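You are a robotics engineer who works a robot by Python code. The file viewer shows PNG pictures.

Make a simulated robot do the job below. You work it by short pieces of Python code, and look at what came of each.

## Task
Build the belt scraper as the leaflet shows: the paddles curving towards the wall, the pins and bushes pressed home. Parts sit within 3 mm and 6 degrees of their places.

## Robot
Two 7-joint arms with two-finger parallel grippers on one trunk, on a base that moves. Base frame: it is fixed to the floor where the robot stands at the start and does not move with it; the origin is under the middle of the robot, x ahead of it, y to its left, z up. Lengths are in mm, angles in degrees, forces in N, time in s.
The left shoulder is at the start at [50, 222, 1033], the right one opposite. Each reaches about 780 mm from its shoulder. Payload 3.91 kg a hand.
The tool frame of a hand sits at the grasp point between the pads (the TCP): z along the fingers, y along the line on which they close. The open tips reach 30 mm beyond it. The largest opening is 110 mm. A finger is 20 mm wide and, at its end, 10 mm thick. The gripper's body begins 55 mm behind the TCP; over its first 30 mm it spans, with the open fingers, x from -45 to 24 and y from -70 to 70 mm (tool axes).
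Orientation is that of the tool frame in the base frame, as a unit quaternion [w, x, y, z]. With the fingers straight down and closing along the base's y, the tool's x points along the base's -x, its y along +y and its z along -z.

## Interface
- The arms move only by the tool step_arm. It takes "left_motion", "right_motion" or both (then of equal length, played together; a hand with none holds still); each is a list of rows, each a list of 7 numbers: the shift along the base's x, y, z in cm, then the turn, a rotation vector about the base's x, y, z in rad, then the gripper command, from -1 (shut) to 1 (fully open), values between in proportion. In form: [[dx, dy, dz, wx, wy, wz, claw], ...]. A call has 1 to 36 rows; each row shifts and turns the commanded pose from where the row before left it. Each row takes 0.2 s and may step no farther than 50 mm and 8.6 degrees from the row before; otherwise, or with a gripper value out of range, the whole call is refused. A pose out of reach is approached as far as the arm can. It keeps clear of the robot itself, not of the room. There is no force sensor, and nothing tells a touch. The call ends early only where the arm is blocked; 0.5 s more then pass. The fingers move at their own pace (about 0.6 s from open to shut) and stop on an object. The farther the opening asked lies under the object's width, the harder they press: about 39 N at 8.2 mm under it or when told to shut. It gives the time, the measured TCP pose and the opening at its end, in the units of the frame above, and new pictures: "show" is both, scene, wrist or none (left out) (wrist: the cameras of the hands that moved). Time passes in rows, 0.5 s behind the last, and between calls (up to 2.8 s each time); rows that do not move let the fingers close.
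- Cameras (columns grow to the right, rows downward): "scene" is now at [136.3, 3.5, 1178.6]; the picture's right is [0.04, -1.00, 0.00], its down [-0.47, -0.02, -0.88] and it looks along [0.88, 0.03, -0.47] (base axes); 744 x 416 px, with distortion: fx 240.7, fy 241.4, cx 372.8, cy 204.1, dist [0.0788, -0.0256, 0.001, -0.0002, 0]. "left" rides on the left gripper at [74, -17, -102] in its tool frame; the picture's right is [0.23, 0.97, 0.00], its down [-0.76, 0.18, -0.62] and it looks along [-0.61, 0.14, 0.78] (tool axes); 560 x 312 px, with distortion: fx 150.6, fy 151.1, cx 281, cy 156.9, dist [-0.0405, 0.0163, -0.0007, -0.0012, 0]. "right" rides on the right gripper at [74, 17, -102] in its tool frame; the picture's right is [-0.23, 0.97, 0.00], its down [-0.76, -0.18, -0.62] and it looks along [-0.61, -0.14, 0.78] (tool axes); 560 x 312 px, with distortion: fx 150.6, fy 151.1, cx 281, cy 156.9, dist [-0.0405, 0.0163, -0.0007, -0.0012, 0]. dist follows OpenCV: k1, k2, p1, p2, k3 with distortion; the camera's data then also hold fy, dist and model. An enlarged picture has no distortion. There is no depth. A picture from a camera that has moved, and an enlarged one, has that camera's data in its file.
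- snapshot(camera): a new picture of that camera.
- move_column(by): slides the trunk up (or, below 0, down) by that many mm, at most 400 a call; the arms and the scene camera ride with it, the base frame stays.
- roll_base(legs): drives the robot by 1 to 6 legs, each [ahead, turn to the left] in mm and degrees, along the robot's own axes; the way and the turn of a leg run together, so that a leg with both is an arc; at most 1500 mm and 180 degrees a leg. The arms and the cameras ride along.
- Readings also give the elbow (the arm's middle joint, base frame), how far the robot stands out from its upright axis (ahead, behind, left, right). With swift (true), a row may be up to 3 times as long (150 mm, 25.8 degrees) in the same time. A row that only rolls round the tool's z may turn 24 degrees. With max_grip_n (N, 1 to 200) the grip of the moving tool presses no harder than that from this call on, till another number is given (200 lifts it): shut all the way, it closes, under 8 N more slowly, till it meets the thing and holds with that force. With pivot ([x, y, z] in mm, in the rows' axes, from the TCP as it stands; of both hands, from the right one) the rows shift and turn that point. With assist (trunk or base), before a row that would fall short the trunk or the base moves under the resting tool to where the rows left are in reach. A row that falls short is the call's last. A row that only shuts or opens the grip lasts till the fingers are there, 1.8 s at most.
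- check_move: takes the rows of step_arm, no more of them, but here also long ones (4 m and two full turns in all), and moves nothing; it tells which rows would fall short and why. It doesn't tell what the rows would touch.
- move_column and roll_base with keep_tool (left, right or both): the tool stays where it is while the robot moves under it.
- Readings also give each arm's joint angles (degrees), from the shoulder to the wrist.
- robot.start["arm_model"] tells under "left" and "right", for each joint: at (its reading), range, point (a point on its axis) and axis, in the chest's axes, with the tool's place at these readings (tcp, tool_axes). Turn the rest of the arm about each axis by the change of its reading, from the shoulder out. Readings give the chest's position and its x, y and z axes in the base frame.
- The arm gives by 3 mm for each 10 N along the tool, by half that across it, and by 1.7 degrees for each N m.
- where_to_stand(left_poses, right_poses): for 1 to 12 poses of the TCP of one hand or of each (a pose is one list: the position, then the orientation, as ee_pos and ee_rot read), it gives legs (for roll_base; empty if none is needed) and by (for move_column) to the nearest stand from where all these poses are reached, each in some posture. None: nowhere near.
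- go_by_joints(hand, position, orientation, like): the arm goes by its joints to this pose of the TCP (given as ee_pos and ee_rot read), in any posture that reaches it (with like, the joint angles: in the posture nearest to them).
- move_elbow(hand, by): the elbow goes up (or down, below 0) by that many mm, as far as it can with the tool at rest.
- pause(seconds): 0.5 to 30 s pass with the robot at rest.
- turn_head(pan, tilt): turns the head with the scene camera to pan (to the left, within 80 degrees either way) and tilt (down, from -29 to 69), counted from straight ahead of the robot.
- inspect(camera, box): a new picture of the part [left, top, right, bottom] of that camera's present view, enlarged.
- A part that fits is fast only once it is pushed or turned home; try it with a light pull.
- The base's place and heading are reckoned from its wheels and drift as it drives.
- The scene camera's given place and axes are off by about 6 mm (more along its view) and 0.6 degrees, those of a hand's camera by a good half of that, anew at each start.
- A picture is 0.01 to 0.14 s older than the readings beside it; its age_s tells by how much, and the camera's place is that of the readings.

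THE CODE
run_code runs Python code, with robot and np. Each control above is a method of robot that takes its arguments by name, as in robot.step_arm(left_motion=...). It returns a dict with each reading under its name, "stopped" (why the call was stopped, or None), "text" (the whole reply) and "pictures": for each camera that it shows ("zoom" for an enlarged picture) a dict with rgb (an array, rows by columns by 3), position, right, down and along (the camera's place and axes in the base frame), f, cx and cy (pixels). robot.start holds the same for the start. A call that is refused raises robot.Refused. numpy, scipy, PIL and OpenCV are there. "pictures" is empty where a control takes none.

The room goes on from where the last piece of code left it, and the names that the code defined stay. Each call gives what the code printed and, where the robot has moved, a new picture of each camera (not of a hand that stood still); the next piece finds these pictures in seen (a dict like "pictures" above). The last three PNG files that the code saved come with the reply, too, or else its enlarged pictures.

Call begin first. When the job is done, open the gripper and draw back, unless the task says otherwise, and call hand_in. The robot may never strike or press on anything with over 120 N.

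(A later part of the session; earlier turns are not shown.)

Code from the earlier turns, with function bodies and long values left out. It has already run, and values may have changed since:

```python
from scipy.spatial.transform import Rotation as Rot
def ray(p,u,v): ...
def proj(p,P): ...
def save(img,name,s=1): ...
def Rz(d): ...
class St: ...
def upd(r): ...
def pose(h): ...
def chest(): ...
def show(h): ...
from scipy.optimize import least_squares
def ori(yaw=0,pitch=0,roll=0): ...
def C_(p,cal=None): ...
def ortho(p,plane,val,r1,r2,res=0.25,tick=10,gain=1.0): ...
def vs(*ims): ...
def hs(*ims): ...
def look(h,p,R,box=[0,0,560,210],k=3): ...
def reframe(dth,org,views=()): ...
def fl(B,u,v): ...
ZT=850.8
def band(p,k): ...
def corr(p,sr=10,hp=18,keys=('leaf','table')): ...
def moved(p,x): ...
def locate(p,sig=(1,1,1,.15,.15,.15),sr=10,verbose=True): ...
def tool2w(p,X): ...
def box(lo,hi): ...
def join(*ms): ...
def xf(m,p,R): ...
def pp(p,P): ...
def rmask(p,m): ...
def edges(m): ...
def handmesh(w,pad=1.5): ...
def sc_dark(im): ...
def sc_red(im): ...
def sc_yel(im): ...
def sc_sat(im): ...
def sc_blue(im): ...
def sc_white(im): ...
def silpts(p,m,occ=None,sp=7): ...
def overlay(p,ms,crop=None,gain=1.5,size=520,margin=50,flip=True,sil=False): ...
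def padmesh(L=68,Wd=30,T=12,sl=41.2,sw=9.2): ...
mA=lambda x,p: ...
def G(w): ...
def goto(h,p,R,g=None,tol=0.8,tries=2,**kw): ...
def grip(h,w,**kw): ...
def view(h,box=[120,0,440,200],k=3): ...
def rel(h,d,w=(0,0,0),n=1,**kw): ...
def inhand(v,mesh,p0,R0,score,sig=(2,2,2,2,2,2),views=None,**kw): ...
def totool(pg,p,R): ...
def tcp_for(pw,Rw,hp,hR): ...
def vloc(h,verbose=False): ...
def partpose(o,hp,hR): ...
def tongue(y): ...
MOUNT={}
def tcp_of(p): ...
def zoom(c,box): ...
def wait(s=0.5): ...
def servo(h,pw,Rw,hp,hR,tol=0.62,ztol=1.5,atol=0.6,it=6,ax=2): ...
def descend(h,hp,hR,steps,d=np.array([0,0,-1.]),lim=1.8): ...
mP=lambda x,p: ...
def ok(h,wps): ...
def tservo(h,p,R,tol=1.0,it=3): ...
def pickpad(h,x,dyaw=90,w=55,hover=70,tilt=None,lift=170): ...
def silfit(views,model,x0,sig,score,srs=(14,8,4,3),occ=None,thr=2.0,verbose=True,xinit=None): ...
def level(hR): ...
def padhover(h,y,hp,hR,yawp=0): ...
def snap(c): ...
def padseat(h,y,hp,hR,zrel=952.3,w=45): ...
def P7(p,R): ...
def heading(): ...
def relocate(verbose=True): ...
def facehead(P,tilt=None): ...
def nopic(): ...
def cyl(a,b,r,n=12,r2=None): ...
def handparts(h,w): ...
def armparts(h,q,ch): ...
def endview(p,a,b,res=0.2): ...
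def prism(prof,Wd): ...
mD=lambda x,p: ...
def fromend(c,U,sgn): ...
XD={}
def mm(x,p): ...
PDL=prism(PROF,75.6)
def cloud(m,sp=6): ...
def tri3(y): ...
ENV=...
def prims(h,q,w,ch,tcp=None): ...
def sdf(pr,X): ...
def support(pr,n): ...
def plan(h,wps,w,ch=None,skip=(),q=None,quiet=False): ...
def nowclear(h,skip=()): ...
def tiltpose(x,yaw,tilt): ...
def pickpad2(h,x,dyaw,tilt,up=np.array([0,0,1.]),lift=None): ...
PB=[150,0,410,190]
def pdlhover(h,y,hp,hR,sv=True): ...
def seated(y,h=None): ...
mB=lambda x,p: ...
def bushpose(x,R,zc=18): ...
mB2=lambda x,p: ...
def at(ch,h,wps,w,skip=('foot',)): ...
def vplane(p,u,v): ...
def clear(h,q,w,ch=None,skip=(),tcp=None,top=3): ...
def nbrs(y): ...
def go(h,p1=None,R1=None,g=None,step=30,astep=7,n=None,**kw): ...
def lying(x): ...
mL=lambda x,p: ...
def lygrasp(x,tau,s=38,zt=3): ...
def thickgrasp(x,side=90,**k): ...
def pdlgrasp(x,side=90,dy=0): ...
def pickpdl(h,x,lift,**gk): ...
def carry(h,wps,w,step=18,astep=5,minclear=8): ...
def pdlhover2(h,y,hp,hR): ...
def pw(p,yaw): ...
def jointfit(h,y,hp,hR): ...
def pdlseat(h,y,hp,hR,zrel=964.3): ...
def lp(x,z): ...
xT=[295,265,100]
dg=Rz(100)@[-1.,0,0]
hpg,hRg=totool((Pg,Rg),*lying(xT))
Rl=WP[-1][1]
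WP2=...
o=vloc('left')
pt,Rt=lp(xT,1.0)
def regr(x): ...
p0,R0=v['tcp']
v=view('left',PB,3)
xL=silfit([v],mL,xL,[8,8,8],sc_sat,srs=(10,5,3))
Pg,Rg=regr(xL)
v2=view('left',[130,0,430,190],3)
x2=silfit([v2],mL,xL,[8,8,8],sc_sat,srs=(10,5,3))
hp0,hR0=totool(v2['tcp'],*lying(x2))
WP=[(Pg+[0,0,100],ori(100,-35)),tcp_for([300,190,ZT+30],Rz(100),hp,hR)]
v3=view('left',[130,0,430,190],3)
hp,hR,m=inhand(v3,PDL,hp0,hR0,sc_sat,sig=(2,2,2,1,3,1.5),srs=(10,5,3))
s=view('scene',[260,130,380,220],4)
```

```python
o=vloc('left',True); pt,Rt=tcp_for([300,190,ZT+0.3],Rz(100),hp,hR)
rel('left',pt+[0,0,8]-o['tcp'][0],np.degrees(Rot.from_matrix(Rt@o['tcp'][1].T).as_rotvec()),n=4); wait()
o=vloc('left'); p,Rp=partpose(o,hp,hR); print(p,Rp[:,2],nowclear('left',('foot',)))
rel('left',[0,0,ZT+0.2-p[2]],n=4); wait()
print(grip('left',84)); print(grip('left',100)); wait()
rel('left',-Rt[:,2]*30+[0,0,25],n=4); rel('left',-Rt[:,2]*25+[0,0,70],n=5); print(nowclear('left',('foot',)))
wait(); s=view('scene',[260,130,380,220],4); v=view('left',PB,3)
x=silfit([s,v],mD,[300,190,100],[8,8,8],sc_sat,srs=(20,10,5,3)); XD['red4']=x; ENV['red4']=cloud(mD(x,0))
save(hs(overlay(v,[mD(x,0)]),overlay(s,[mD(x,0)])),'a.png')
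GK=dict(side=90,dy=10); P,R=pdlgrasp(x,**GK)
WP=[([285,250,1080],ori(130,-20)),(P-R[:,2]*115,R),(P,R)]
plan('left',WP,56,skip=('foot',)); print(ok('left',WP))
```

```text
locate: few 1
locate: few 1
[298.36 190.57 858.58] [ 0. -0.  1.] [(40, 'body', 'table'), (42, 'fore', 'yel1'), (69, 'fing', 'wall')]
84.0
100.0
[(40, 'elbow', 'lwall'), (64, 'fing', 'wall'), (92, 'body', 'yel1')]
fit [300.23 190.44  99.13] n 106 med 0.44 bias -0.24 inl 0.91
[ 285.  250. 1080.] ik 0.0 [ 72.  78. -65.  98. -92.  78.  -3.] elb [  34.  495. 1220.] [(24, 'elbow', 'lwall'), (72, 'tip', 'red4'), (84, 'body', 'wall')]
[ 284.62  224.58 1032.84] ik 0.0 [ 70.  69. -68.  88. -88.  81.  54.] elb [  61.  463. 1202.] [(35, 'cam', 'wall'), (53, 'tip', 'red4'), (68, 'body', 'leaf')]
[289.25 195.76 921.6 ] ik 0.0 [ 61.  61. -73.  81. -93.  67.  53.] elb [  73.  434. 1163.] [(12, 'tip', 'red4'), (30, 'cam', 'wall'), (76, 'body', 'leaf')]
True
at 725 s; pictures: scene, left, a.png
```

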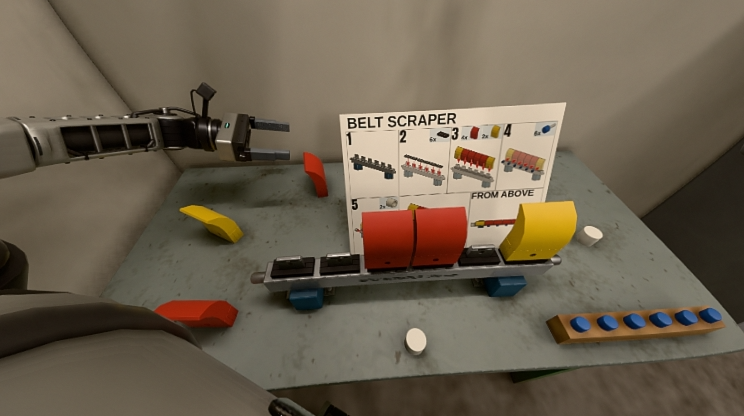

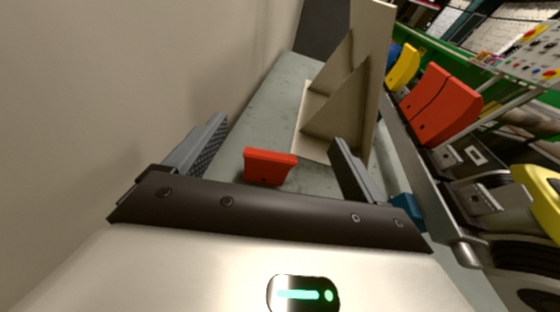

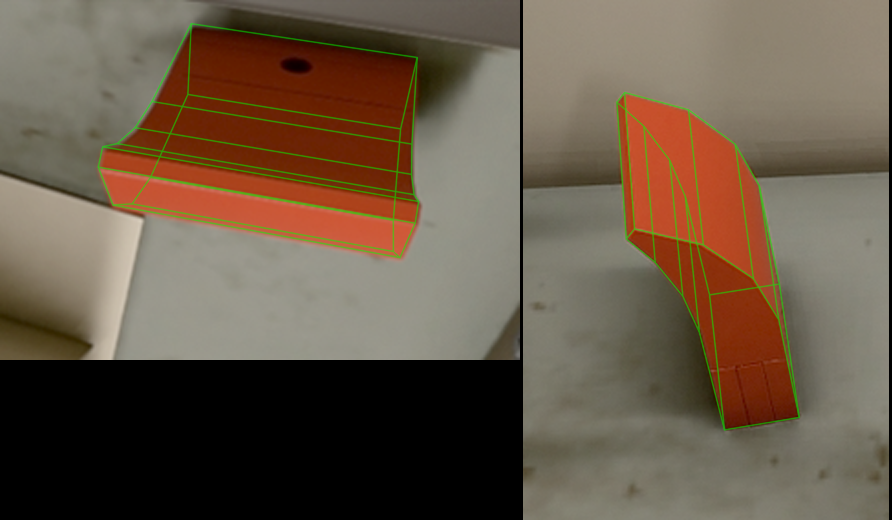

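```python
WP=[([290,215,1080],ori(110,-40)),([285,220,1080],ori(150,-10)),(P-R[:,2]*115,R)]
print(plan('left',WP,100,skip=('foot',))); assert ok('left',WP)
for w in WP:
    go('left',*w,step=22); c=nowclear('left',('foot',)); print(c); assert c[0][0]>15
grip('left',56)
hp,hR=pickpdl('left',XD['red4'],[[-10,15,90]],**GK); ENV.pop('red4')
WP=[pw([230,230,1040],70),pw([110,190,1100],25),pw([30,60,1110],0),pw([10,-100,1100],0)]
plan('left',WP+[pw([0,-120,1085],0),pw([0,-120,964],0)],30,skip=('foot',)); print(ok('left',WP+[pw([0,-120,1085],0),pw([0,-120,964],0)]))
```

```text
[ 290.  215. 1080.] ik 0.0 [ 72.  82. -72.  96. -71.  56. -35.] elb [  20.  507. 1223.] [(33, 'elbow', 'lwall'), (64, 'fing', 'wall'), (65, 'tip', 'red4')]
[ 285.  220. 1080.] ik 0.0 [ 83.  68. -75.  93. -96.  89.  23.] elb [  70.  453. 1225.] [(46, 'cam', 'wall'), (59, 'fing', 'leaf'), (100, 'elbow', 'lwall')]
[ 284.62  224.58 1032.84] ik 0.0 [ 75.  70. -74.  88. -86.  80.  54.] elb [  61.  464. 1211.] [(34, 'cam', 'wall'), (60, 'carr', 'leaf'), (73, 'tip', 'red4')]
33
[(50, 'elbow', 'lwall'), (63, 'fing', 'wall'), (73, 'tip', 'leaf')]
[(45, 'cam', 'wall'), (58, 'fing', 'leaf'), (102, 'elbow', 'lwall')]
[(35, 'cam', 'wall'), (63, 'carr', 'leaf'), (63, 'tip', 'red4')]
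fit [300.14 189.71  99.42] n 81 med 0.22 bias -0.05 inl 0.94
fit [301.22 189.77  99.51] n 98 med 0.17 bias 0.07 inl 0.93
[(12, 'tip', 'red4'), (28, 'cam', 'wall'), (68, 'tip', 'foot')]
fit [299.26 189.5   99.59] n 107 med 0.56 bias -0.54 inl 0.91
tcp [289.43 196.44 923.37] aim [290.2  195.02 921.6 ]
grip 29.8
fit [-0.04 -1.55 -0.21  1.    0.31  0.02] n 61 med 0.13 bias 0.01 inl 0.95
[  8.64 -12.01  72.09]
[ 225.2   240.48 1112.68] ik 0.0 [ 82.  76. -70.  97. -76.  95.  31.] elb [  43.  486. 1232.] [(47, 'cam', 'wall'), (61, 'body', 'leaf'), (87, 'elbow', 'lwall')]
[ 114.02  200.81 1172.68] ik 0.0 [ 89.  71. -65. 113. -64. 110.  13.] elb [  60.  467. 1243.] [(66, 'elbow', 'lwall'), (88, 'tip', 'leaf'), (95, 'cam', 'wall')]
[  38.21   68.1  1182.68] ik 0.0 [ 92.  42. -67. 112. -62. 108.  17.] elb [ 123.  331. 1255.] [(86, 'tip', 'p40'), (106, 'tip', 'p-40'), (147, 'body', 'leaf')]
[  18.21  -91.9  1172.68] ik 0.0 [ 95.  12. -74.  85. -70. 104.  17.] elb [ 110.  179. 1268.] [(73, 'tip', 'p-40'), (94, 'tip', 'p-200'), (111, 'tip', 'p40')]
[   8.21 -111.9  1157.68] ik 0.0 [ 94.   9. -75.  83. -72. 102.  17.] elb [ 103.  161. 1262.] [(62, 'tip', 'p-40'), (70, 'tip', 'p-200'), (118, 'elbow', 'leaf')]
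[   8.21 -111.9  1036.68] ik 0.0 [ 82.  11. -83.  86. -82.  91.  14.] elb [ 106.  171. 1199.] [(16, 'tip', 'beam'), (23, 'fing', 'p-40'), (33, 'body', 'p-200')]
True
at 741 s; pictures: scene, left, a.png
```

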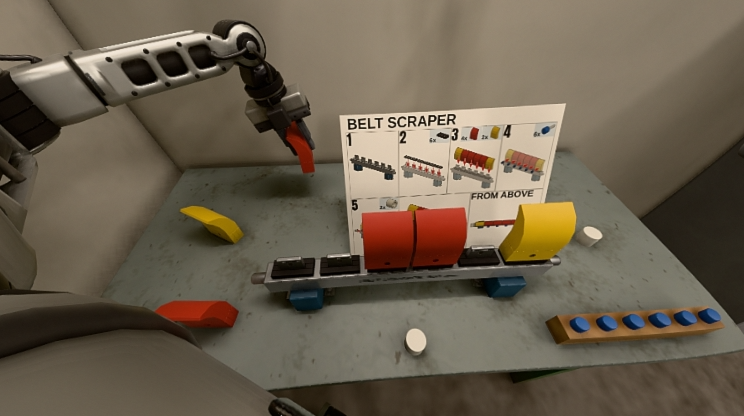

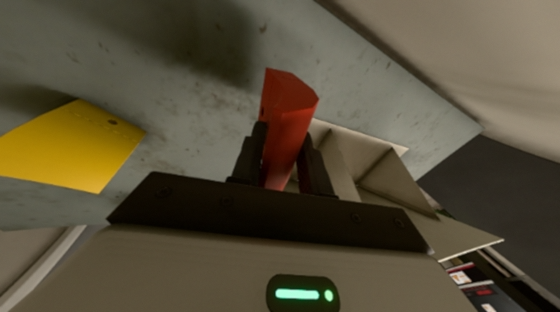

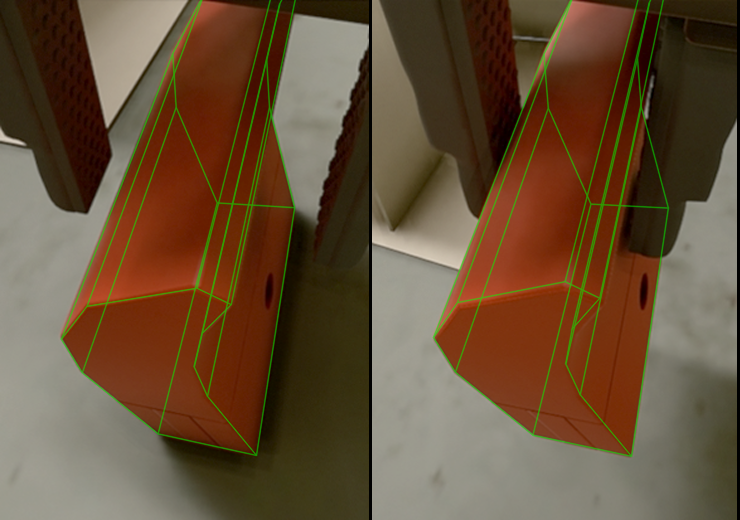

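```python
carry('left',WP,29.8)
hp,hR=pdlhover2('left',-120,hp,hR)
```

```text
[ 225.  240. 1113.] 29.8 [(65, 'elbow', 'lwall'), (77, 'cam', 'wall'), (97, 'fing', 'leaf')]
[ 114.  201. 1173.] 29.2 [(82, 'elbow', 'lwall'), (119, 'tip', 'leaf'), (145, 'tip', 'p40')]
[  38.   68. 1183.] 29.2 [(87, 'tip', 'p40'), (105, 'tip', 'p-40'), (148, 'body', 'leaf')]
[  18.  -92. 1173.] 29.7 [(71, 'tip', 'p-40'), (93, 'tip', 'p-200'), (111, 'tip', 'p40')]
fit [ 0.16 -0.75 -0.31  0.66  0.21 -0.07] n 49 med 0.33 bias -0.17 inl 0.98
[  8.8  -12.76  71.78]
 servo e [ -1.05  -0.24 -14.39] a [-0.09  0.58 -0.13]
 servo e [ 0.53 -0.75 -0.67] a [-0.1   0.61 -0.12]
 servo e [-0.07  0.67 -0.03] a [ 0.33  0.05 -0.13]
 servo e [ -0.1    0.59 -35.13] a [ 0.36  0.05 -0.12]
 servo e [-0.15  0.13 -0.68] a [ 0.33  0.09 -0.12]
 servo e [ -0.14   0.16 -31.67] a [ 0.32  0.11 -0.12]
 servo e [-0.01 -0.19  0.31] a [ 0.35  0.08 -0.12]
 servo e [ 0.03 -0.06 -7.09] a [ 0.33  0.11 -0.11]
 servo e [-0.09 -1.04 -1.02] a [ 0.32  0.11 -0.11]
 servo e [-0.24  0.66 -0.47] a [ 0.3   0.12 -0.12]
 servo e [-0.12  0.54 -0.39] a [ 0.34  0.12 -0.1 ]
at 762 s; pictures: scene, left, a.png
```

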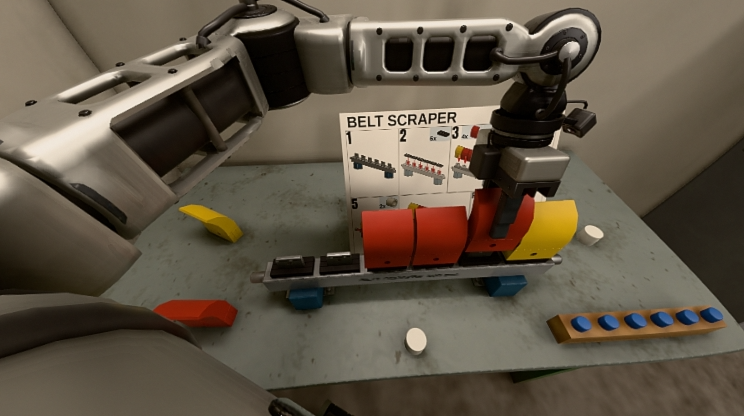

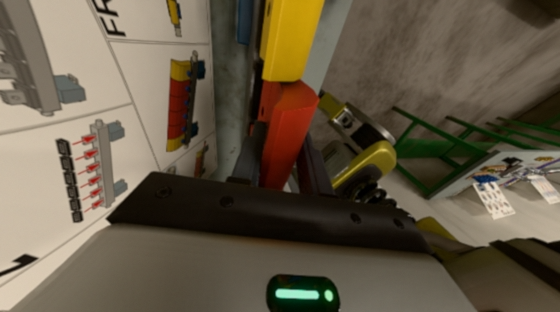

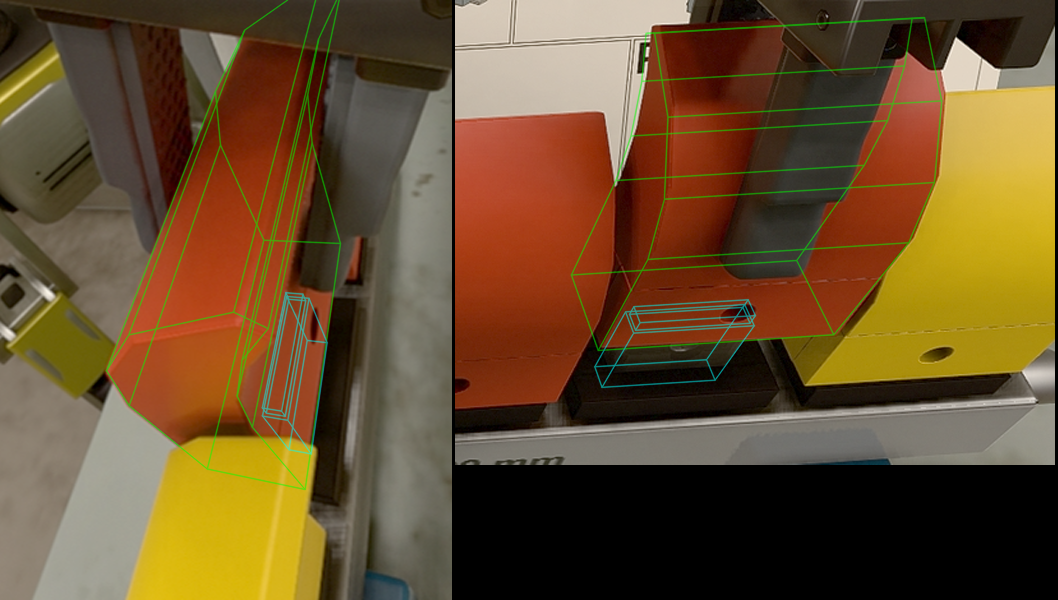

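```python
def refit(h,y,hp,hR):
    o=vloc(h); o['w']=St.r[h+'_grip_width']
    s=C_(snap('scene')); c=proj(s,[0,y,1020])[0]; s=view('scene',[c[0]-110,c[1]-100,c[0]+110,c[1]+70],3); s,_=locate(s,sig=(.5,.5,.5,.1,.1,.1),verbose=False)
    p0,R0=partpose(o,hp,hR); hm=xf(handmesh(o['w']),*o['tcp'])
    def PR(x): return p0+x[:3],Rot.from_rotvec(np.radians(x[3:])).as_matrix()@R0
    f=lambda x,p: xf(PDL,*PR(x))
    x=silfit([o,s],f,np.zeros(6),[3,3,3,3,1.5,1],sc_sat,srs=(12,8,5,3),occ=[hm]+nbrs(y),thr=5); p,R=PR(x); print('joint',p,np.degrees(Rot.from_matrix(R).as_rotvec()))
    save(hs(overlay(o,[f(x,0)],size=600),overlay(s,[f(x,0)],size=600)),'a.png')
    return totool(o['tcp'],p,R)
hp,hR=refit('left',-120,hp,hR)
```

```text
fit [ 0.31  0.44 -0.78  0.73 -0.79 -0.29] n 60 med 0.22 bias 0.03 inl 0.93
joint [   0.54 -120.12  995.6 ] [ 0.41 -0.91 -0.18]
at 762 s; pictures: a.png
```

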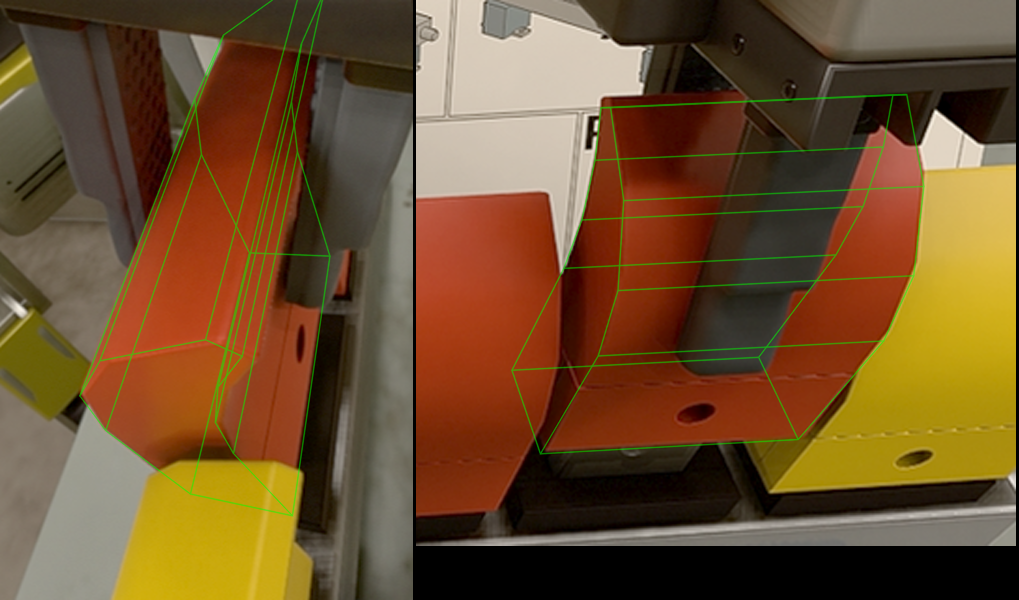

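```python
o=vloc('left',True); d_=o['position']-C_(snap('left'))['position']
zl=view('left',[245,60,345,190],6); zl=dict(zl); 
for k in('position','right','down','along','tcp'): zl[k]=o[k]
s=C_(snap('scene')); c=proj(s,[0,-120,1040])[0]; s0=view('scene',[c[0]-110,c[1]-100,c[0]+110,c[1]+70],3); s0,_=locate(s0,sig=(.5,.5,.5,.1,.1,.1))
zs=view('scene',[c[0]-45,c[1]-42,c[0]+45,c[1]+42],6)
for k in('position','right','down','along'): zs[k]=s0[k]
g=lambda p:(255*(p['rgb']/255.)**(1/1.5))
save(g(zl),'a.png'); save(g(zs),'b.png')
p,R=partpose(o,hp,hR); V=xf(PDL,p,R)[0]
print('hand near end',pp(zl,V[:10]).round()); print('scene',pp(zs,V[[0,10,14,15,13,1,2]]).round())
```

```text
locate n 27 res 0.17 cam [ 0.14  1.05 -0.57  0.03 -0.03 -0.03] tcp [ 0.22  1.12 -0.55]
locate n 55 res 0.13 cam [ 0.1   0.15 -0.12  0.01 -0.02 -0.  ] tcp 
hand near end [[280.  81.]
 [412. 179.]
 [452. 233.]
 [421. 288.]
 [257. 320.]
 [200. 295.]
 [238. 247.]
 [241. 192.]
 [213. 144.]
 [122.  47.]]
scene [[475. 382.]
 [200. 398.]
 [275.  28.]
 [265.  28.]
 [289. 128.]
 [566. 277.]
 [598. 208.]]
at 762 s; pictures: a.png, b.png
```

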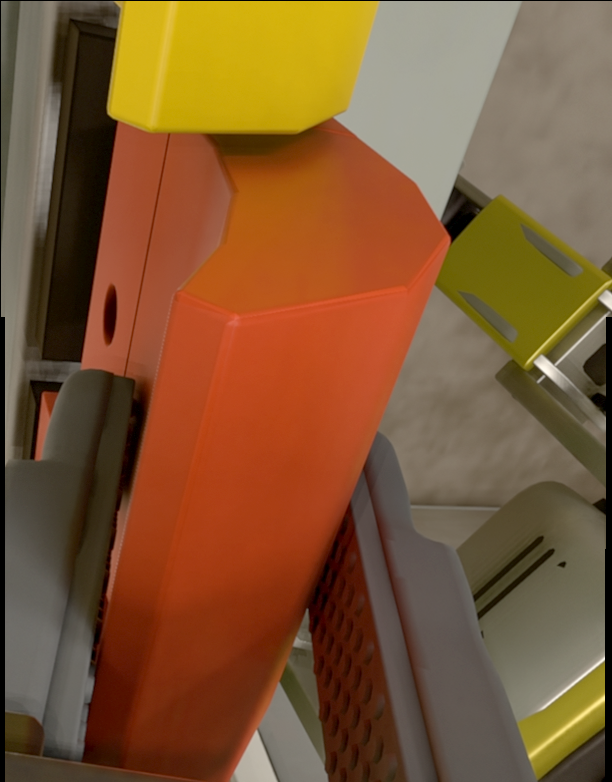

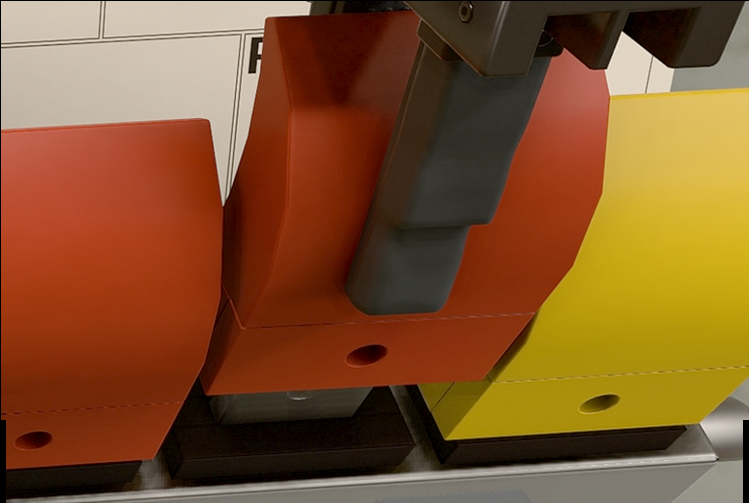

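```python
nopic()
M=PDL[0]
obs=[(zl,M[1],(416,182)),(zl,M[2],(450,237)),(zl,M[3],(407,290)),(zl,M[4],(238,320)),(zl,M[5],(178,291)),(zl,M[6],(223,244)),(zl,M[7],(235,192)),(zl,[14,0,15.8],(110,315)),
     (zs,M[0],(485,379)),(zs,M[10],(206,395)),(zs,M[14],(277,17)),(zs,M[15],(266,18)),(zs,M[13],(291,110)),(zs,M[1],(574,266)),(zs,M[2],(603,193)),(zs,[-14,0,15.8],(367,355))]
def pnp(obs,p0):
    f=lambda x: np.concatenate([pp(v,p0+x[:3]+Rot.from_rotvec(np.radians(x[3:])).apply(X))[0]-uv for v,X,uv in obs])
    r=least_squares(f,np.zeros(6),loss='soft_l1',f_scale=2); print(p0+r.x[:3],r.x[3:],np.linalg.norm(f(r.x).reshape(-1,2),axis=1)); return p0+r.x[:3],Rot.from_rotvec(np.radians(r.x[3:])).as_matrix()
p,R=pnp(obs,np.array([0,-120,996.]))
print('neighbour holes',[ (lambda o,d:o+d*(-14-o[0])/d[0])(*ray(zs,*uv)) for uv in((34,440),(600,404))])
```

```text
[  -0.11 -120.75  998.04] [ 0.34  0.89 -0.29] [1.26 3.45 6.84 3.73 1.87 1.15 1.54 0.39 2.05 1.03 2.21 1.75 3.61 2.03 2.06 0.83]
neighbour holes [array([-14.  , -40.4 , 978.86]), array([ -14.  , -200.45,  979.02])]
at 762 s; pictures: n.png
```

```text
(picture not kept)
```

```python
hp,hR=totool(o['tcp'],p,R)
def pdlseat2(h,y,hp,hR,zrel=964.3):
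    o,k=descend(h,hp,hR,[6,4,4])
    if not k or abs(St.r[h+'_grip_width']-30)>1.5: save(overlay(o,[xf(PDL,*partpose(o,hp,hR)),tongue(y)],size=600,margin=70),'a.png'); return False
    dz=partpose(o,hp,hR)[0][2]-zrel
    o,k=descend(h,hp,hR,[dz/2,dz/2])
    if not k: nopic(); return False
    print(grip(h,52)); wait(); rel(h,-pose(h)[1][:,2]*85,n=5); rel(h,[0,0,30],n=2); wait(); seated(y,h)
    ENV[f'p{y}']=cloud(xf(PDL,[0,y,963.5],np.eye(3))); return True
o=servo('left',[0.1,-120,996],np.eye(3),hp,hR)
pdlseat2('left',-120,hp,hR)
```

```text
servo e [ 0.18  0.77 -2.09] a [-0.35 -0.89  0.28]
 servo e [ 0.   -0.84 -1.11] a [-0.34 -0.15  0.27]
 servo e [ 0.13  0.18 -0.68] a [-0.36 -0.15  0.31]
 step 6 [   0.1  -120.52  991.6 ] lag 0.8 w 29.6
 step 4 [   0.1  -119.58  986.67] lag -0.1 w 29.6
 step 4 [   0.26 -119.7   983.18] lag 0.4 w 29.6
 step 9.439353972844515 [   0.19 -120.54  973.86] lag 0.1 w 29.6
 step 9.439353972844515 [  -0.41 -119.71  964.09] lag -0.2 w 29.6
51.4
at 776 s; pictures: scene, left, a.png
```

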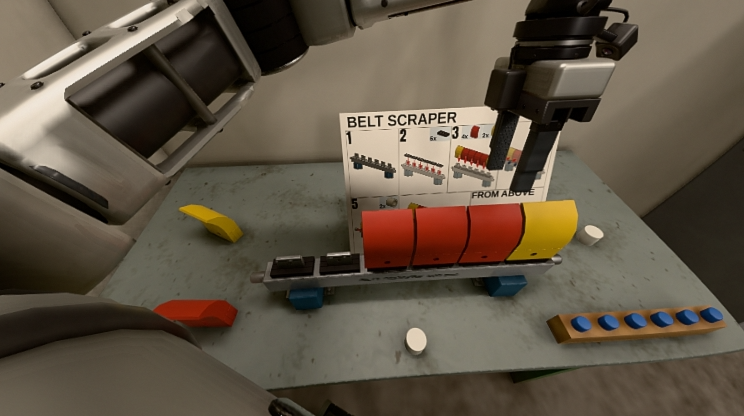

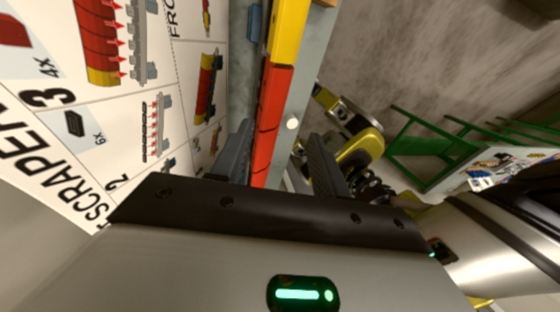

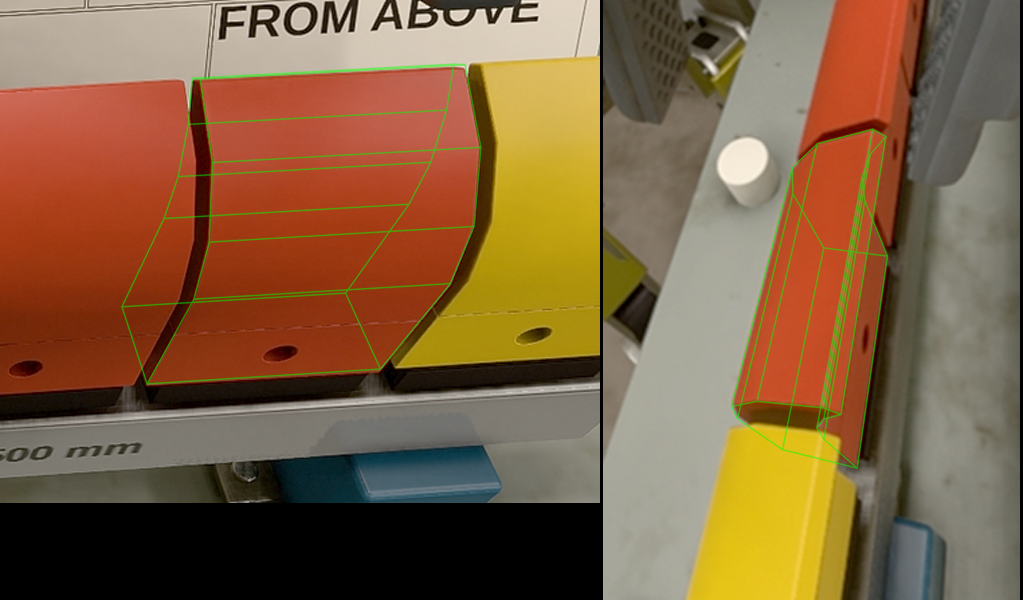

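```python
nopic()
go('left',[20,-100,1240],ori(20)); show('left')
r=upd(robot.roll_base(legs=[[-100,0],[0,-62],[180,0],[0,90]])); print(chest()[0],heading(),r['stopped'])
facehead([60,80,950]); relocate()
for k in('red1','yel1'):
    P,R=pdlgrasp(XD[k],side=90,dy=4); print(k)
    WP=[([0,100,1220],ori(100)),([P[0]-20,P[1]-60,1130],ori(190)),(P-R[:,2]*115,R),(P,R)]
    plan('left',WP,56,skip=('foot',)); print(ok('left',WP))
```

```text
left pos [  19.8   -99.63 1240.9 ] z [-0.01  0.   -1.  ] y [-0.34  0.94  0.  ] w 51.4 q [113.9, 8.7, -82.5, 82.5, -67.1, 103.1, -54.1] elb [  80.18  174.21 1356.2 ]
[-409.91  -25.11 1233.7 ] -0.664076618295857 None
locate n 237 res 0.13 cam [-0.7  -3.64 -0.34  0.02 -0.   -0.52] tcp 
locate n 265 res 0.1 cam [ 0.02  0.11 -0.34  0.01 -0.   -0.01] tcp 
chest [-410.72  -27.32 1233.7 ] heading -1.2
red1
[   0.  100. 1220.] ik 0.0 [116.  37. -90. 100. -66. 102. -13.] elb [-128.  351. 1344.] [(126, 'tip', 'p40'), (158, 'tip', 'p-40'), (191, 'tip', 'leaf')]
[ -63.03  300.2  1130.  ] ik 0.0 [ 118.   79. -103.  121.  -78.  100.   54.] elb [-282.  481. 1265.] [(77, 'elbow', 'lwall'), (125, 'tip', 'beam'), (148, 'tip', 'red1')]
[ -72.09  362.85 1032.84] ik 0.0 [ 110.  100. -112.  128. -100.   77.  115.] elb [-381.  490. 1214.] [(53, 'tip', 'red1'), (66, 'elbow', 'lwall'), (97, 'tip', 'beam')]
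[-43.03 360.2  921.6 ] ik 0.0 [ 100.   88. -127.  117. -111.   53.  122.] elb [-321.  490. 1227.] [(12, 'tip', 'red1'), (50, 'carr', 'beam'), (68, 'elbow', 'lwall')]
True
yel1
[   0.  100. 1220.] ik 0.0 [116.  37. -90. 100. -66. 102. -13.] elb [-128.  351. 1344.] [(126, 'tip', 'p40'), (158, 'tip', 'p-40'), (191, 'tip', 'leaf')]
[ 130.61  344.96 1130.  ] ik 0.0 [ 108.   49. -104.   64.  -79.   95.   25.] elb [-151.  402. 1293.] [(118, 'tip', 'p40'), (164, 'tip', 'leaf'), (172, 'tip', 'p-40')]
[ 125.29  419.47 1032.84] ik 0.0 [  97.   64. -105.   69.  -77.   70.   64.] elb [-204.  450. 1248.] [(53, 'tip', 'yel1'), (76, 'cam', 'lwall'), (141, 'tip', 'red1')]
[150.61 404.96 921.6 ] ik 0.0 [  83.   54. -106.   56.  -73.   57.   59.] elb [-163.  419. 1204.] [(12, 'tip', 'yel1'), (91, 'cam', 'lwall'), (97, 'body', 'red1')]
True
at 790 s; pictures: scene, right, left, n.png
```

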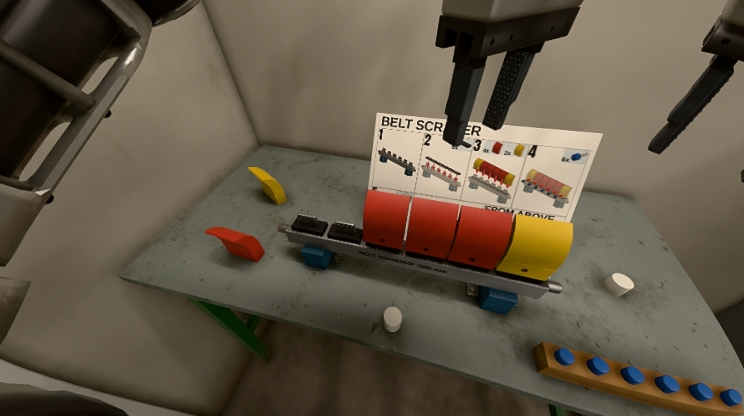

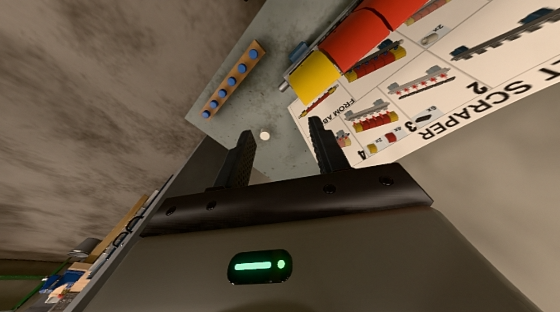

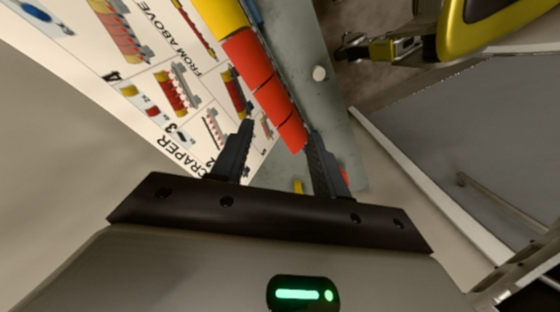

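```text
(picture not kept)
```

```python
def handtight(h,w):
    a=w/2
    return join(box([-11,a-0.5,-58],[11,a+11,31]),box([-11,-a-11,-58],[11,-a+0.5,31]),box([-12,a,-58],[12,a+17,6]),box([-12,-a-17,-58],[12,-a,6]),box([-43,-60,-112],[26,60,-53]),xf(box([-17,-17,-26],[17,17,4]),*MOUNT[h]))
def refit(h,y,hp,hR,z=1110,sv=True):
    o=vloc(h); o['w']=St.r[h+'_grip_width']
    s=C_(snap('scene')); c=proj(s,[0,y,z])[0]; s=view('scene',[c[0]-110,c[1]-70,c[0]+150,c[1]+130],3); s,_=locate(s,sig=(.5,.5,.5,.1,.1,.1),verbose=False)
    p0,R0=partpose(o,hp,hR); hm=xf(handtight(h,o['w']),*o['tcp'])
    def PR(x): return p0+x[:3],Rot.from_rotvec(np.radians(x[3:])).as_matrix()@R0
    f=lambda x,p: xf(PDL,*PR(x))
    # the hand mask must only hide what is in front: use the scene view without it, robustly
    x=silfit([o,s],f,np.zeros(6),[3,3,3,2,1.5,1],sc_sat,srs=(12,8,5,3),occ=nbrs(y),thr=8); p,R=PR(x); print('joint',p,np.degrees(Rot.from_matrix(R).as_rotvec()))
    save(hs(overlay(o,[f(x,0)],size=600),overlay(s,[f(x,0)],size=600)),'a.png')
    return totool(o['tcp'],p,R)
GK=dict(side=90,dy=4); P,R=pdlgrasp(XD['red1'],**GK)
WP=[([0,100,1220],ori(100)),([P[0]-20,P[1]-60,1130],ori(190)),(P-R[:,2]*115,R)]
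St.grip['left']=G(56)
for w in WP:
    go('left',*w,step=25); c=nowclear('left',('foot',)); print(c); assert c[0][0]>15
hp,hR=pickpdl('left',XD['red1'],[[0,0,110]],**GK); ENV.pop('red1')
WP=[pw([-30,330,1040],110),pw([-10,230,1085],40),pw([0,120,1085],0)]
plan('left',WP+[pw([0,120,964],0)],30,skip=('foot',)); assert ok('left',WP+[pw([0,120,964],0)])
carry('left',WP,29.8); wait()
hp,hR=refit('left',120,hp,hR)
```

```text
[(125, 'tip', 'p40'), (158, 'tip', 'p-40'), (190, 'tip', 'leaf')]
[(78, 'elbow', 'lwall'), (127, 'tip', 'beam'), (150, 'tip', 'red1')]
[(52, 'tip', 'red1'), (67, 'elbow', 'lwall'), (95, 'tip', 'beam')]
fit [-34.7  362.48 174.96] n 77 med 0.2 bias 0.04 inl 1.0
fit [-33.83 362.25 174.86] n 88 med 0.42 bias -0.37 inl 0.9
[(10, 'tip', 'red1'), (49, 'carr', 'beam'), (69, 'elbow', 'lwall')]
fit [-34.13 361.69 175.  ] n 100 med 0.61 bias -0.57 inl 0.87
tcp [-40.85 358.44 920.45] aim [-41.16 358.89 921.6 ]
grip 30.2
fit [-0.01  0.48  0.27  0.37  0.24  0.45] n 56 med 0.15 bias 0.01 inl 1.0
[  4.16 -10.96  69.25]
[ -35.74  335.75 1109.76] ik 0.0 [ 113.   87. -101.  111.  -74.   90.   47.] elb [-314.  489. 1239.] [(68, 'elbow', 'lwall'), (100, 'tip', 'beam'), (148, 'tip', 'yel1')]
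[  -6.55  237.36 1154.76] ik 0.0 [112.  60. -97.  99. -62. 102.  -6.] elb [-195.  438. 1287.] [(73, 'elbow', 'lwall'), (126, 'tip', 'beam'), (197, 'tip', 'yel1')]
[   7.37  123.42 1154.76] ik 0.0 [108.  37. -94.  93. -63. 104. -30.] elb [-115.  352. 1304.] [(65, 'tip', 'p40'), (128, 'tip', 'beam'), (128, 'tip', 'p-40')]
[   7.37  123.42 1033.76] ik 0.0 [  96.   38. -101.   97.  -73.   91.  -31.] elb [-107.  357. 1252.] [(14, 'tip', 'beam'), (27, 'body', 'p40'), (64, 'cam', 'p-40')]
[ -36.  336. 1110.] 30.1 [(71, 'elbow', 'lwall'), (130, 'tip', 'beam'), (195, 'tip', 'yel1')]
[  -7.  237. 1155.] 30.1 [(120, 'elbow', 'lwall'), (132, 'tip', 'beam'), (157, 'tip', 'p40')]
[   7.  123. 1155.] 30.1 [(66, 'tip', 'p40'), (128, 'tip', 'beam'), (130, 'tip', 'p-40')]
fit [ 1.51 -0.26  0.67  0.59 -0.55 -0.49] n 141 med 0.27 bias -0.01 inl 0.96
joint [   1.58  122.95 1085.32] [ 0.44 -0.6  -0.19]
at 816 s; pictures: scene, left, a.png
```

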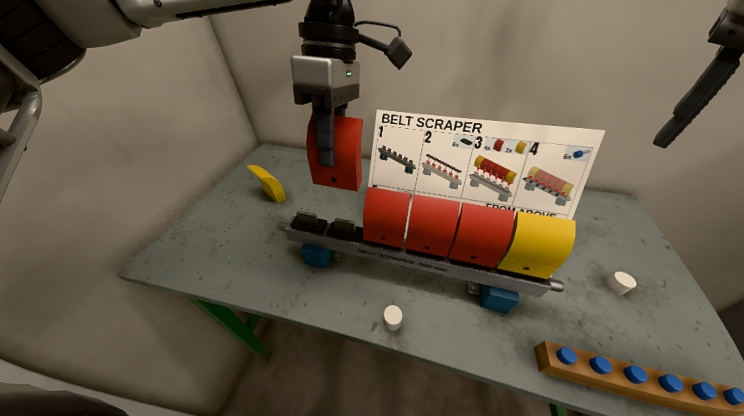

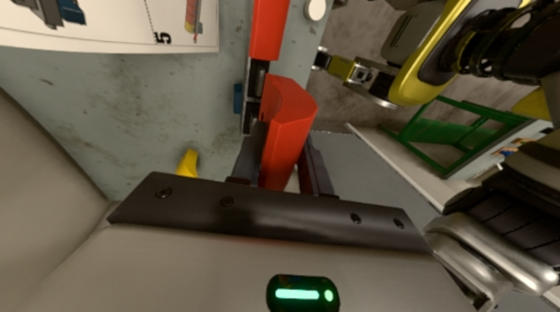

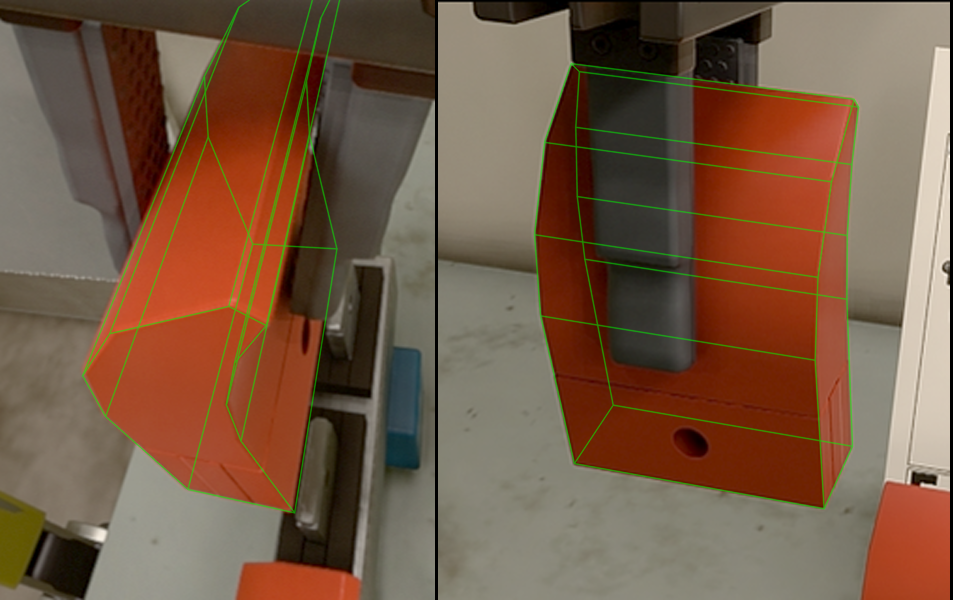

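```python
def pdldown(h,y,hp,hR):
    Rw=np.eye(3)
    servo(h,[0.1,y,1070],Rw,hp,hR,tol=0.8,ztol=3,it=3)
    servo(h,[0.1,y,1035],Rw,hp,hR,tol=1.0,ztol=3,it=2)
    servo(h,[0.1,y,1004],Rw,hp,hR,tol=1.2,ztol=3,it=1)
    o=servo(h,[0.1,y,996],Rw,hp,hR)
    hp2,hR2=refit(h,y,hp,hR,z=1030)
    if np.linalg.norm(hp2-hp)>1.3: print('moved in hand',hp2-hp); return False
    return pdlseat2(h,y,hp,hR)
pdldown('left',120,hp,hR)
```

```text
servo e [ -1.54  -2.99 -15.35] a [-0.44  0.57  0.17]
 servo e [-1.32  0.43 -0.43] a [-0.5   0.49  0.67]
 servo e [ 0.1  -0.29 -0.15] a [ 0.12  0.12 -0.37]
 servo e [  0.15  -0.25 -35.1 ] a [ 0.1   0.13 -0.35]
 servo e [ 0.75  0.58 -0.51] a [ 0.13  0.14 -0.36]
 servo e [  0.62   0.62 -31.61] a [ 0.13  0.15 -0.35]
 servo e [0.84 0.37 1.28] a [ 0.13  0.13 -0.35]
 servo e [ 0.89  0.4  -6.61] a [ 0.11  0.16 -0.35]
 servo e [0.99 0.25 0.4 ] a [ 0.12  0.16 -0.34]
 servo e [-0.92  0.63 -0.18] a [ 0.11  0.14 -0.35]
 servo e [ 0.29 -0.15 -0.49] a [ 0.09  0.14 -0.36]
fit [ 0.01  0.06  0.15 -0.13 -0.02 -0.33] n 99 med 0.48 bias -0.15 inl 0.85
joint [ -0.24 120.26 996.62] [-0.24 -0.18  0.02]
 step 6 [  0.11 120.13 991.2 ] lag 0.7 w 30.1
 step 4 [  0.27 119.96 987.7 ] lag 1.2 w 30.1
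 step 4 [  0.27 120.55 983.54] lag 1.0 w 30.1
 step 9.620864274181201 [  0.27 120.44 973.98] lag 0.1 w 30.1
 step 9.620864274181201 [  0.3  120.38 963.87] lag -0.4 w 30.1
51.9
at 838 s; pictures: scene, left, a.png
```

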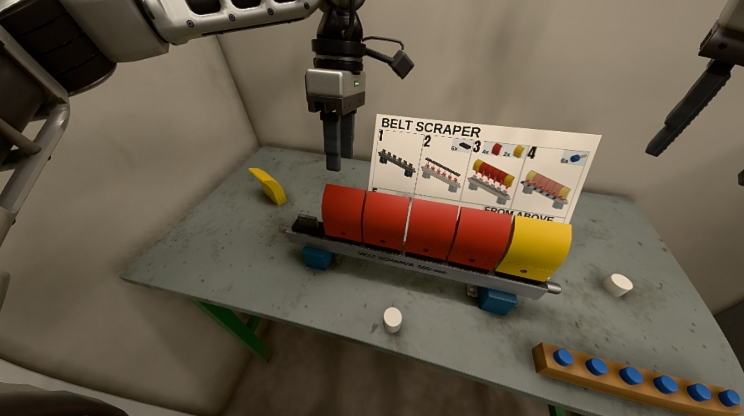

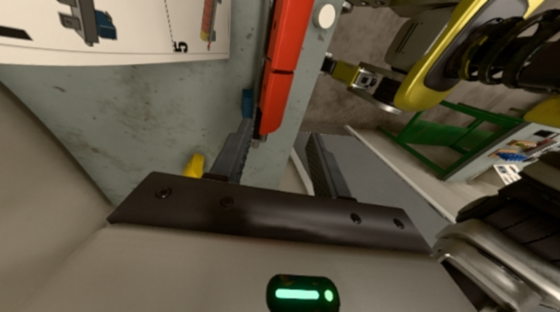

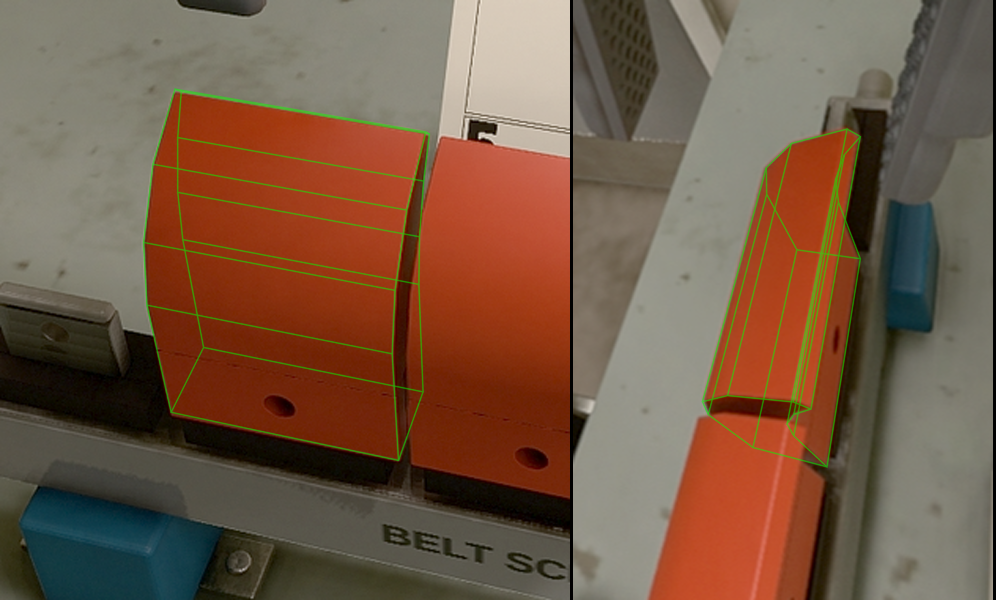

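```python
GK=dict(side=90,dy=4); P,R=pdlgrasp(XD['yel1'],**GK)
WP=[([P[0]-40,P[1]-80,1140],ori(180)),(P-R[:,2]*115,R)]
assert ok('left',WP+[(P,R)])
St.grip['left']=G(56)
for w in WP:
    go('left',*w,step=25); c=nowclear('left',('foot',)); print(c); assert c[0][0]>15
hp,hR=pickpdl('left',XD['yel1'],[[-20,0,110]],**GK); ENV.pop('yel1')
WP=[pw([80,370,1040],90),pw([20,280,1085],30),pw([0,200,1085],0)]
plan('left',WP+[pw([0,200,964],0)],30,skip=('foot',)); assert ok('left',WP+[pw([0,200,964],0)])
carry('left',WP,29.8); wait()
hp,hR=refit('left',200,hp,hR)
```

```text
[(140, 'elbow', 'lwall'), (154, 'tip', 'p120'), (158, 'tip', 'yel1')]
[(55, 'tip', 'yel1'), (77, 'cam', 'lwall'), (173, 'tip', 'beam')]
fit [160.11 404.58 150.55] n 79 med 0.22 bias 0.0 inl 0.97
fit [160.1  402.75 150.71] n 96 med 0.21 bias 0.04 inl 0.97
[(12, 'fing', 'yel1'), (91, 'cam', 'lwall'), (111, 'body', 'table')]
fit [161.05 404.42 150.7 ] n 101 med 0.34 bias -0.06 inl 0.9
tcp [152.29 405.17 922.56] aim [152.04 402.69 921.6 ]
grip 29.6
fit [-0.26 -1.4  -0.03  0.77  0.44 -0.07] n 58 med 0.14 bias 0.01 inl 0.98
[  3.53 -11.86  71.41]
[  77.16  377.62 1112.01] ik 0.0 [ 104.   64. -100.   72.  -70.   93.    9.] elb [-208.  451. 1270.] [(94, 'cam', 'lwall'), (167, 'tip', 'beam'), (216, 'body', 'p120')]
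[  25.18  286.27 1157.01] ik 0.0 [108.  59. -97.  87. -67. 108. -27.] elb [-186.  434. 1289.] [(107, 'elbow', 'lwall'), (160, 'tip', 'beam'), (180, 'tip', 'p120')]
[   7.62  202.84 1157.01] ik 0.0 [107.  48. -95.  95. -66. 108. -40.] elb [-148.  399. 1299.] [(67, 'tip', 'p120'), (128, 'tip', 'p40'), (130, 'tip', 'beam')]
[   7.62  202.84 1036.01] ik 0.0 [  95.   50. -100.   98.  -76.   94.  -42.] elb [-144.  404. 1253.] [(15, 'tip', 'beam'), (29, 'body', 'p120'), (65, 'cam', 'p40')]
[  77.  378. 1112.] 29.5 [(107, 'elbow', 'lwall'), (163, 'tip', 'beam'), (193, 'tip', 'p120')]
[  25.  286. 1157.] 29.5 [(124, 'elbow', 'lwall'), (126, 'tip', 'p120'), (148, 'tip', 'beam')]
[   8.  203. 1157.] 29.5 [(68, 'tip', 'p120'), (130, 'tip', 'p40'), (133, 'tip', 'beam')]
fit [ 0.77 -0.11 -0.08  0.35 -0.39 -0.45] n 133 med 0.26 bias 0.05 inl 0.95
joint [   0.32  201.41 1086.09] [ 0.19 -0.2  -0.19]
at 861 s; pictures: scene, left, a.png
```

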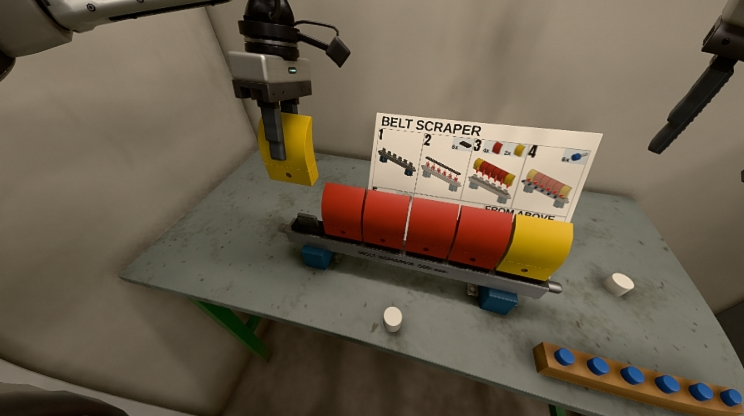

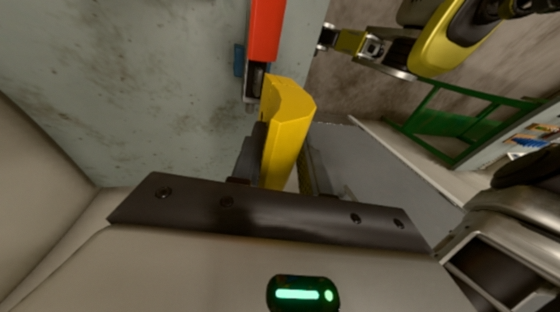

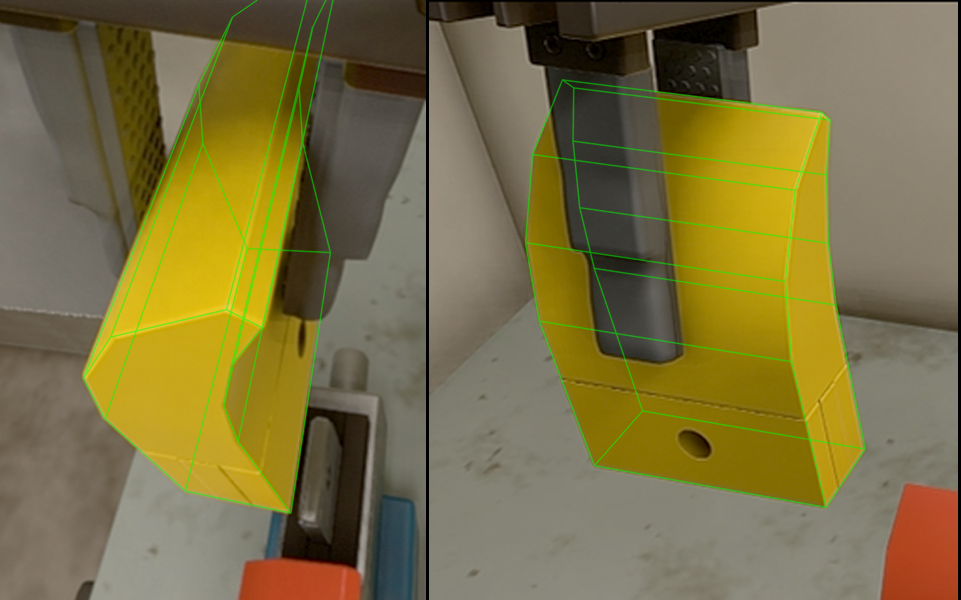

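```python
if pdldown('left',200,hp,hR):
    go('left',[-20,260,1230],ori(30))
    facehead([0,-100,950]); relocate()
    show('right')
    K1=look('right',[-70,-370,1060],ori(-10,0),[60,0,500,170],4)
    K1,_=locate(K1); save(K1['rgb'][::-1,::-1],'b.png',0.7)
```

```text
servo e [ -0.24  -1.49 -16.09] a [-0.19  0.2   0.17]
 servo e [-0.21  0.02  1.07] a [-0.18  0.2   0.17]
 servo e [ -0.22   0.05 -34.12] a [-0.18  0.22  0.18]
 servo e [ 0.23 -0.03 -0.41] a [-0.17  0.2   0.18]
 servo e [  0.17   0.   -31.64] a [-0.17  0.2   0.18]
 servo e [ 0.03 -0.11  0.32] a [-0.15  0.2   0.18]
 servo e [-0.03 -0.1  -7.89] a [-0.15  0.21  0.18]
 servo e [-0.11 -0.22 -0.15] a [-0.17  0.22  0.2 ]
fit [ 0.34  0.17  0.2   0.18 -0.17 -0.36] n 96 med 0.42 bias -0.14 inl 0.89
joint [  0.54 200.4  996.43] [ 0.34 -0.38 -0.56]
 step 6 [ -0.49 199.31 990.18] lag -0.0 w 29.5
 step 4 [ -0.44 199.34 986.44] lag 0.2 w 29.5
 step 4 [ -0.55 199.42 981.7 ] lag -0.5 w 29.5
 step 8.698989887977177 [ -0.02 199.37 973.01] lag -0.1 w 29.5
 step 8.698989887977177 [ -0.16 199.83 963.96] lag -0.4 w 29.5
52.5
locate n 152 res 0.07 cam [-0.03  0.1  -0.1  -0.    0.01 -0.01] tcp 
locate n 167 res 0.07 cam [ 0.    0.04 -0.06 -0.    0.01 -0.  ] tcp 
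chest [-410.61  -27.19 1237.7 ] heading -1.2
right pos [ -21.1  -255.68 1238.2 ] z [ 0.01  0.   -1.  ] y [0.5  0.86 0.01] w 54.7 q [117.1, 50.6, -87.3, 104.2, -66.8, 107.7, -93.2] elb [-187.53 -473.5  1331.8 ]
locate n 33 res 0.16 cam [ 0.18  0.4  -0.52  0.02 -0.05  0.07] tcp [ 0.31  0.52 -0.47]
at 887 s; pictures: scene, right, left, a.png, b.png
```

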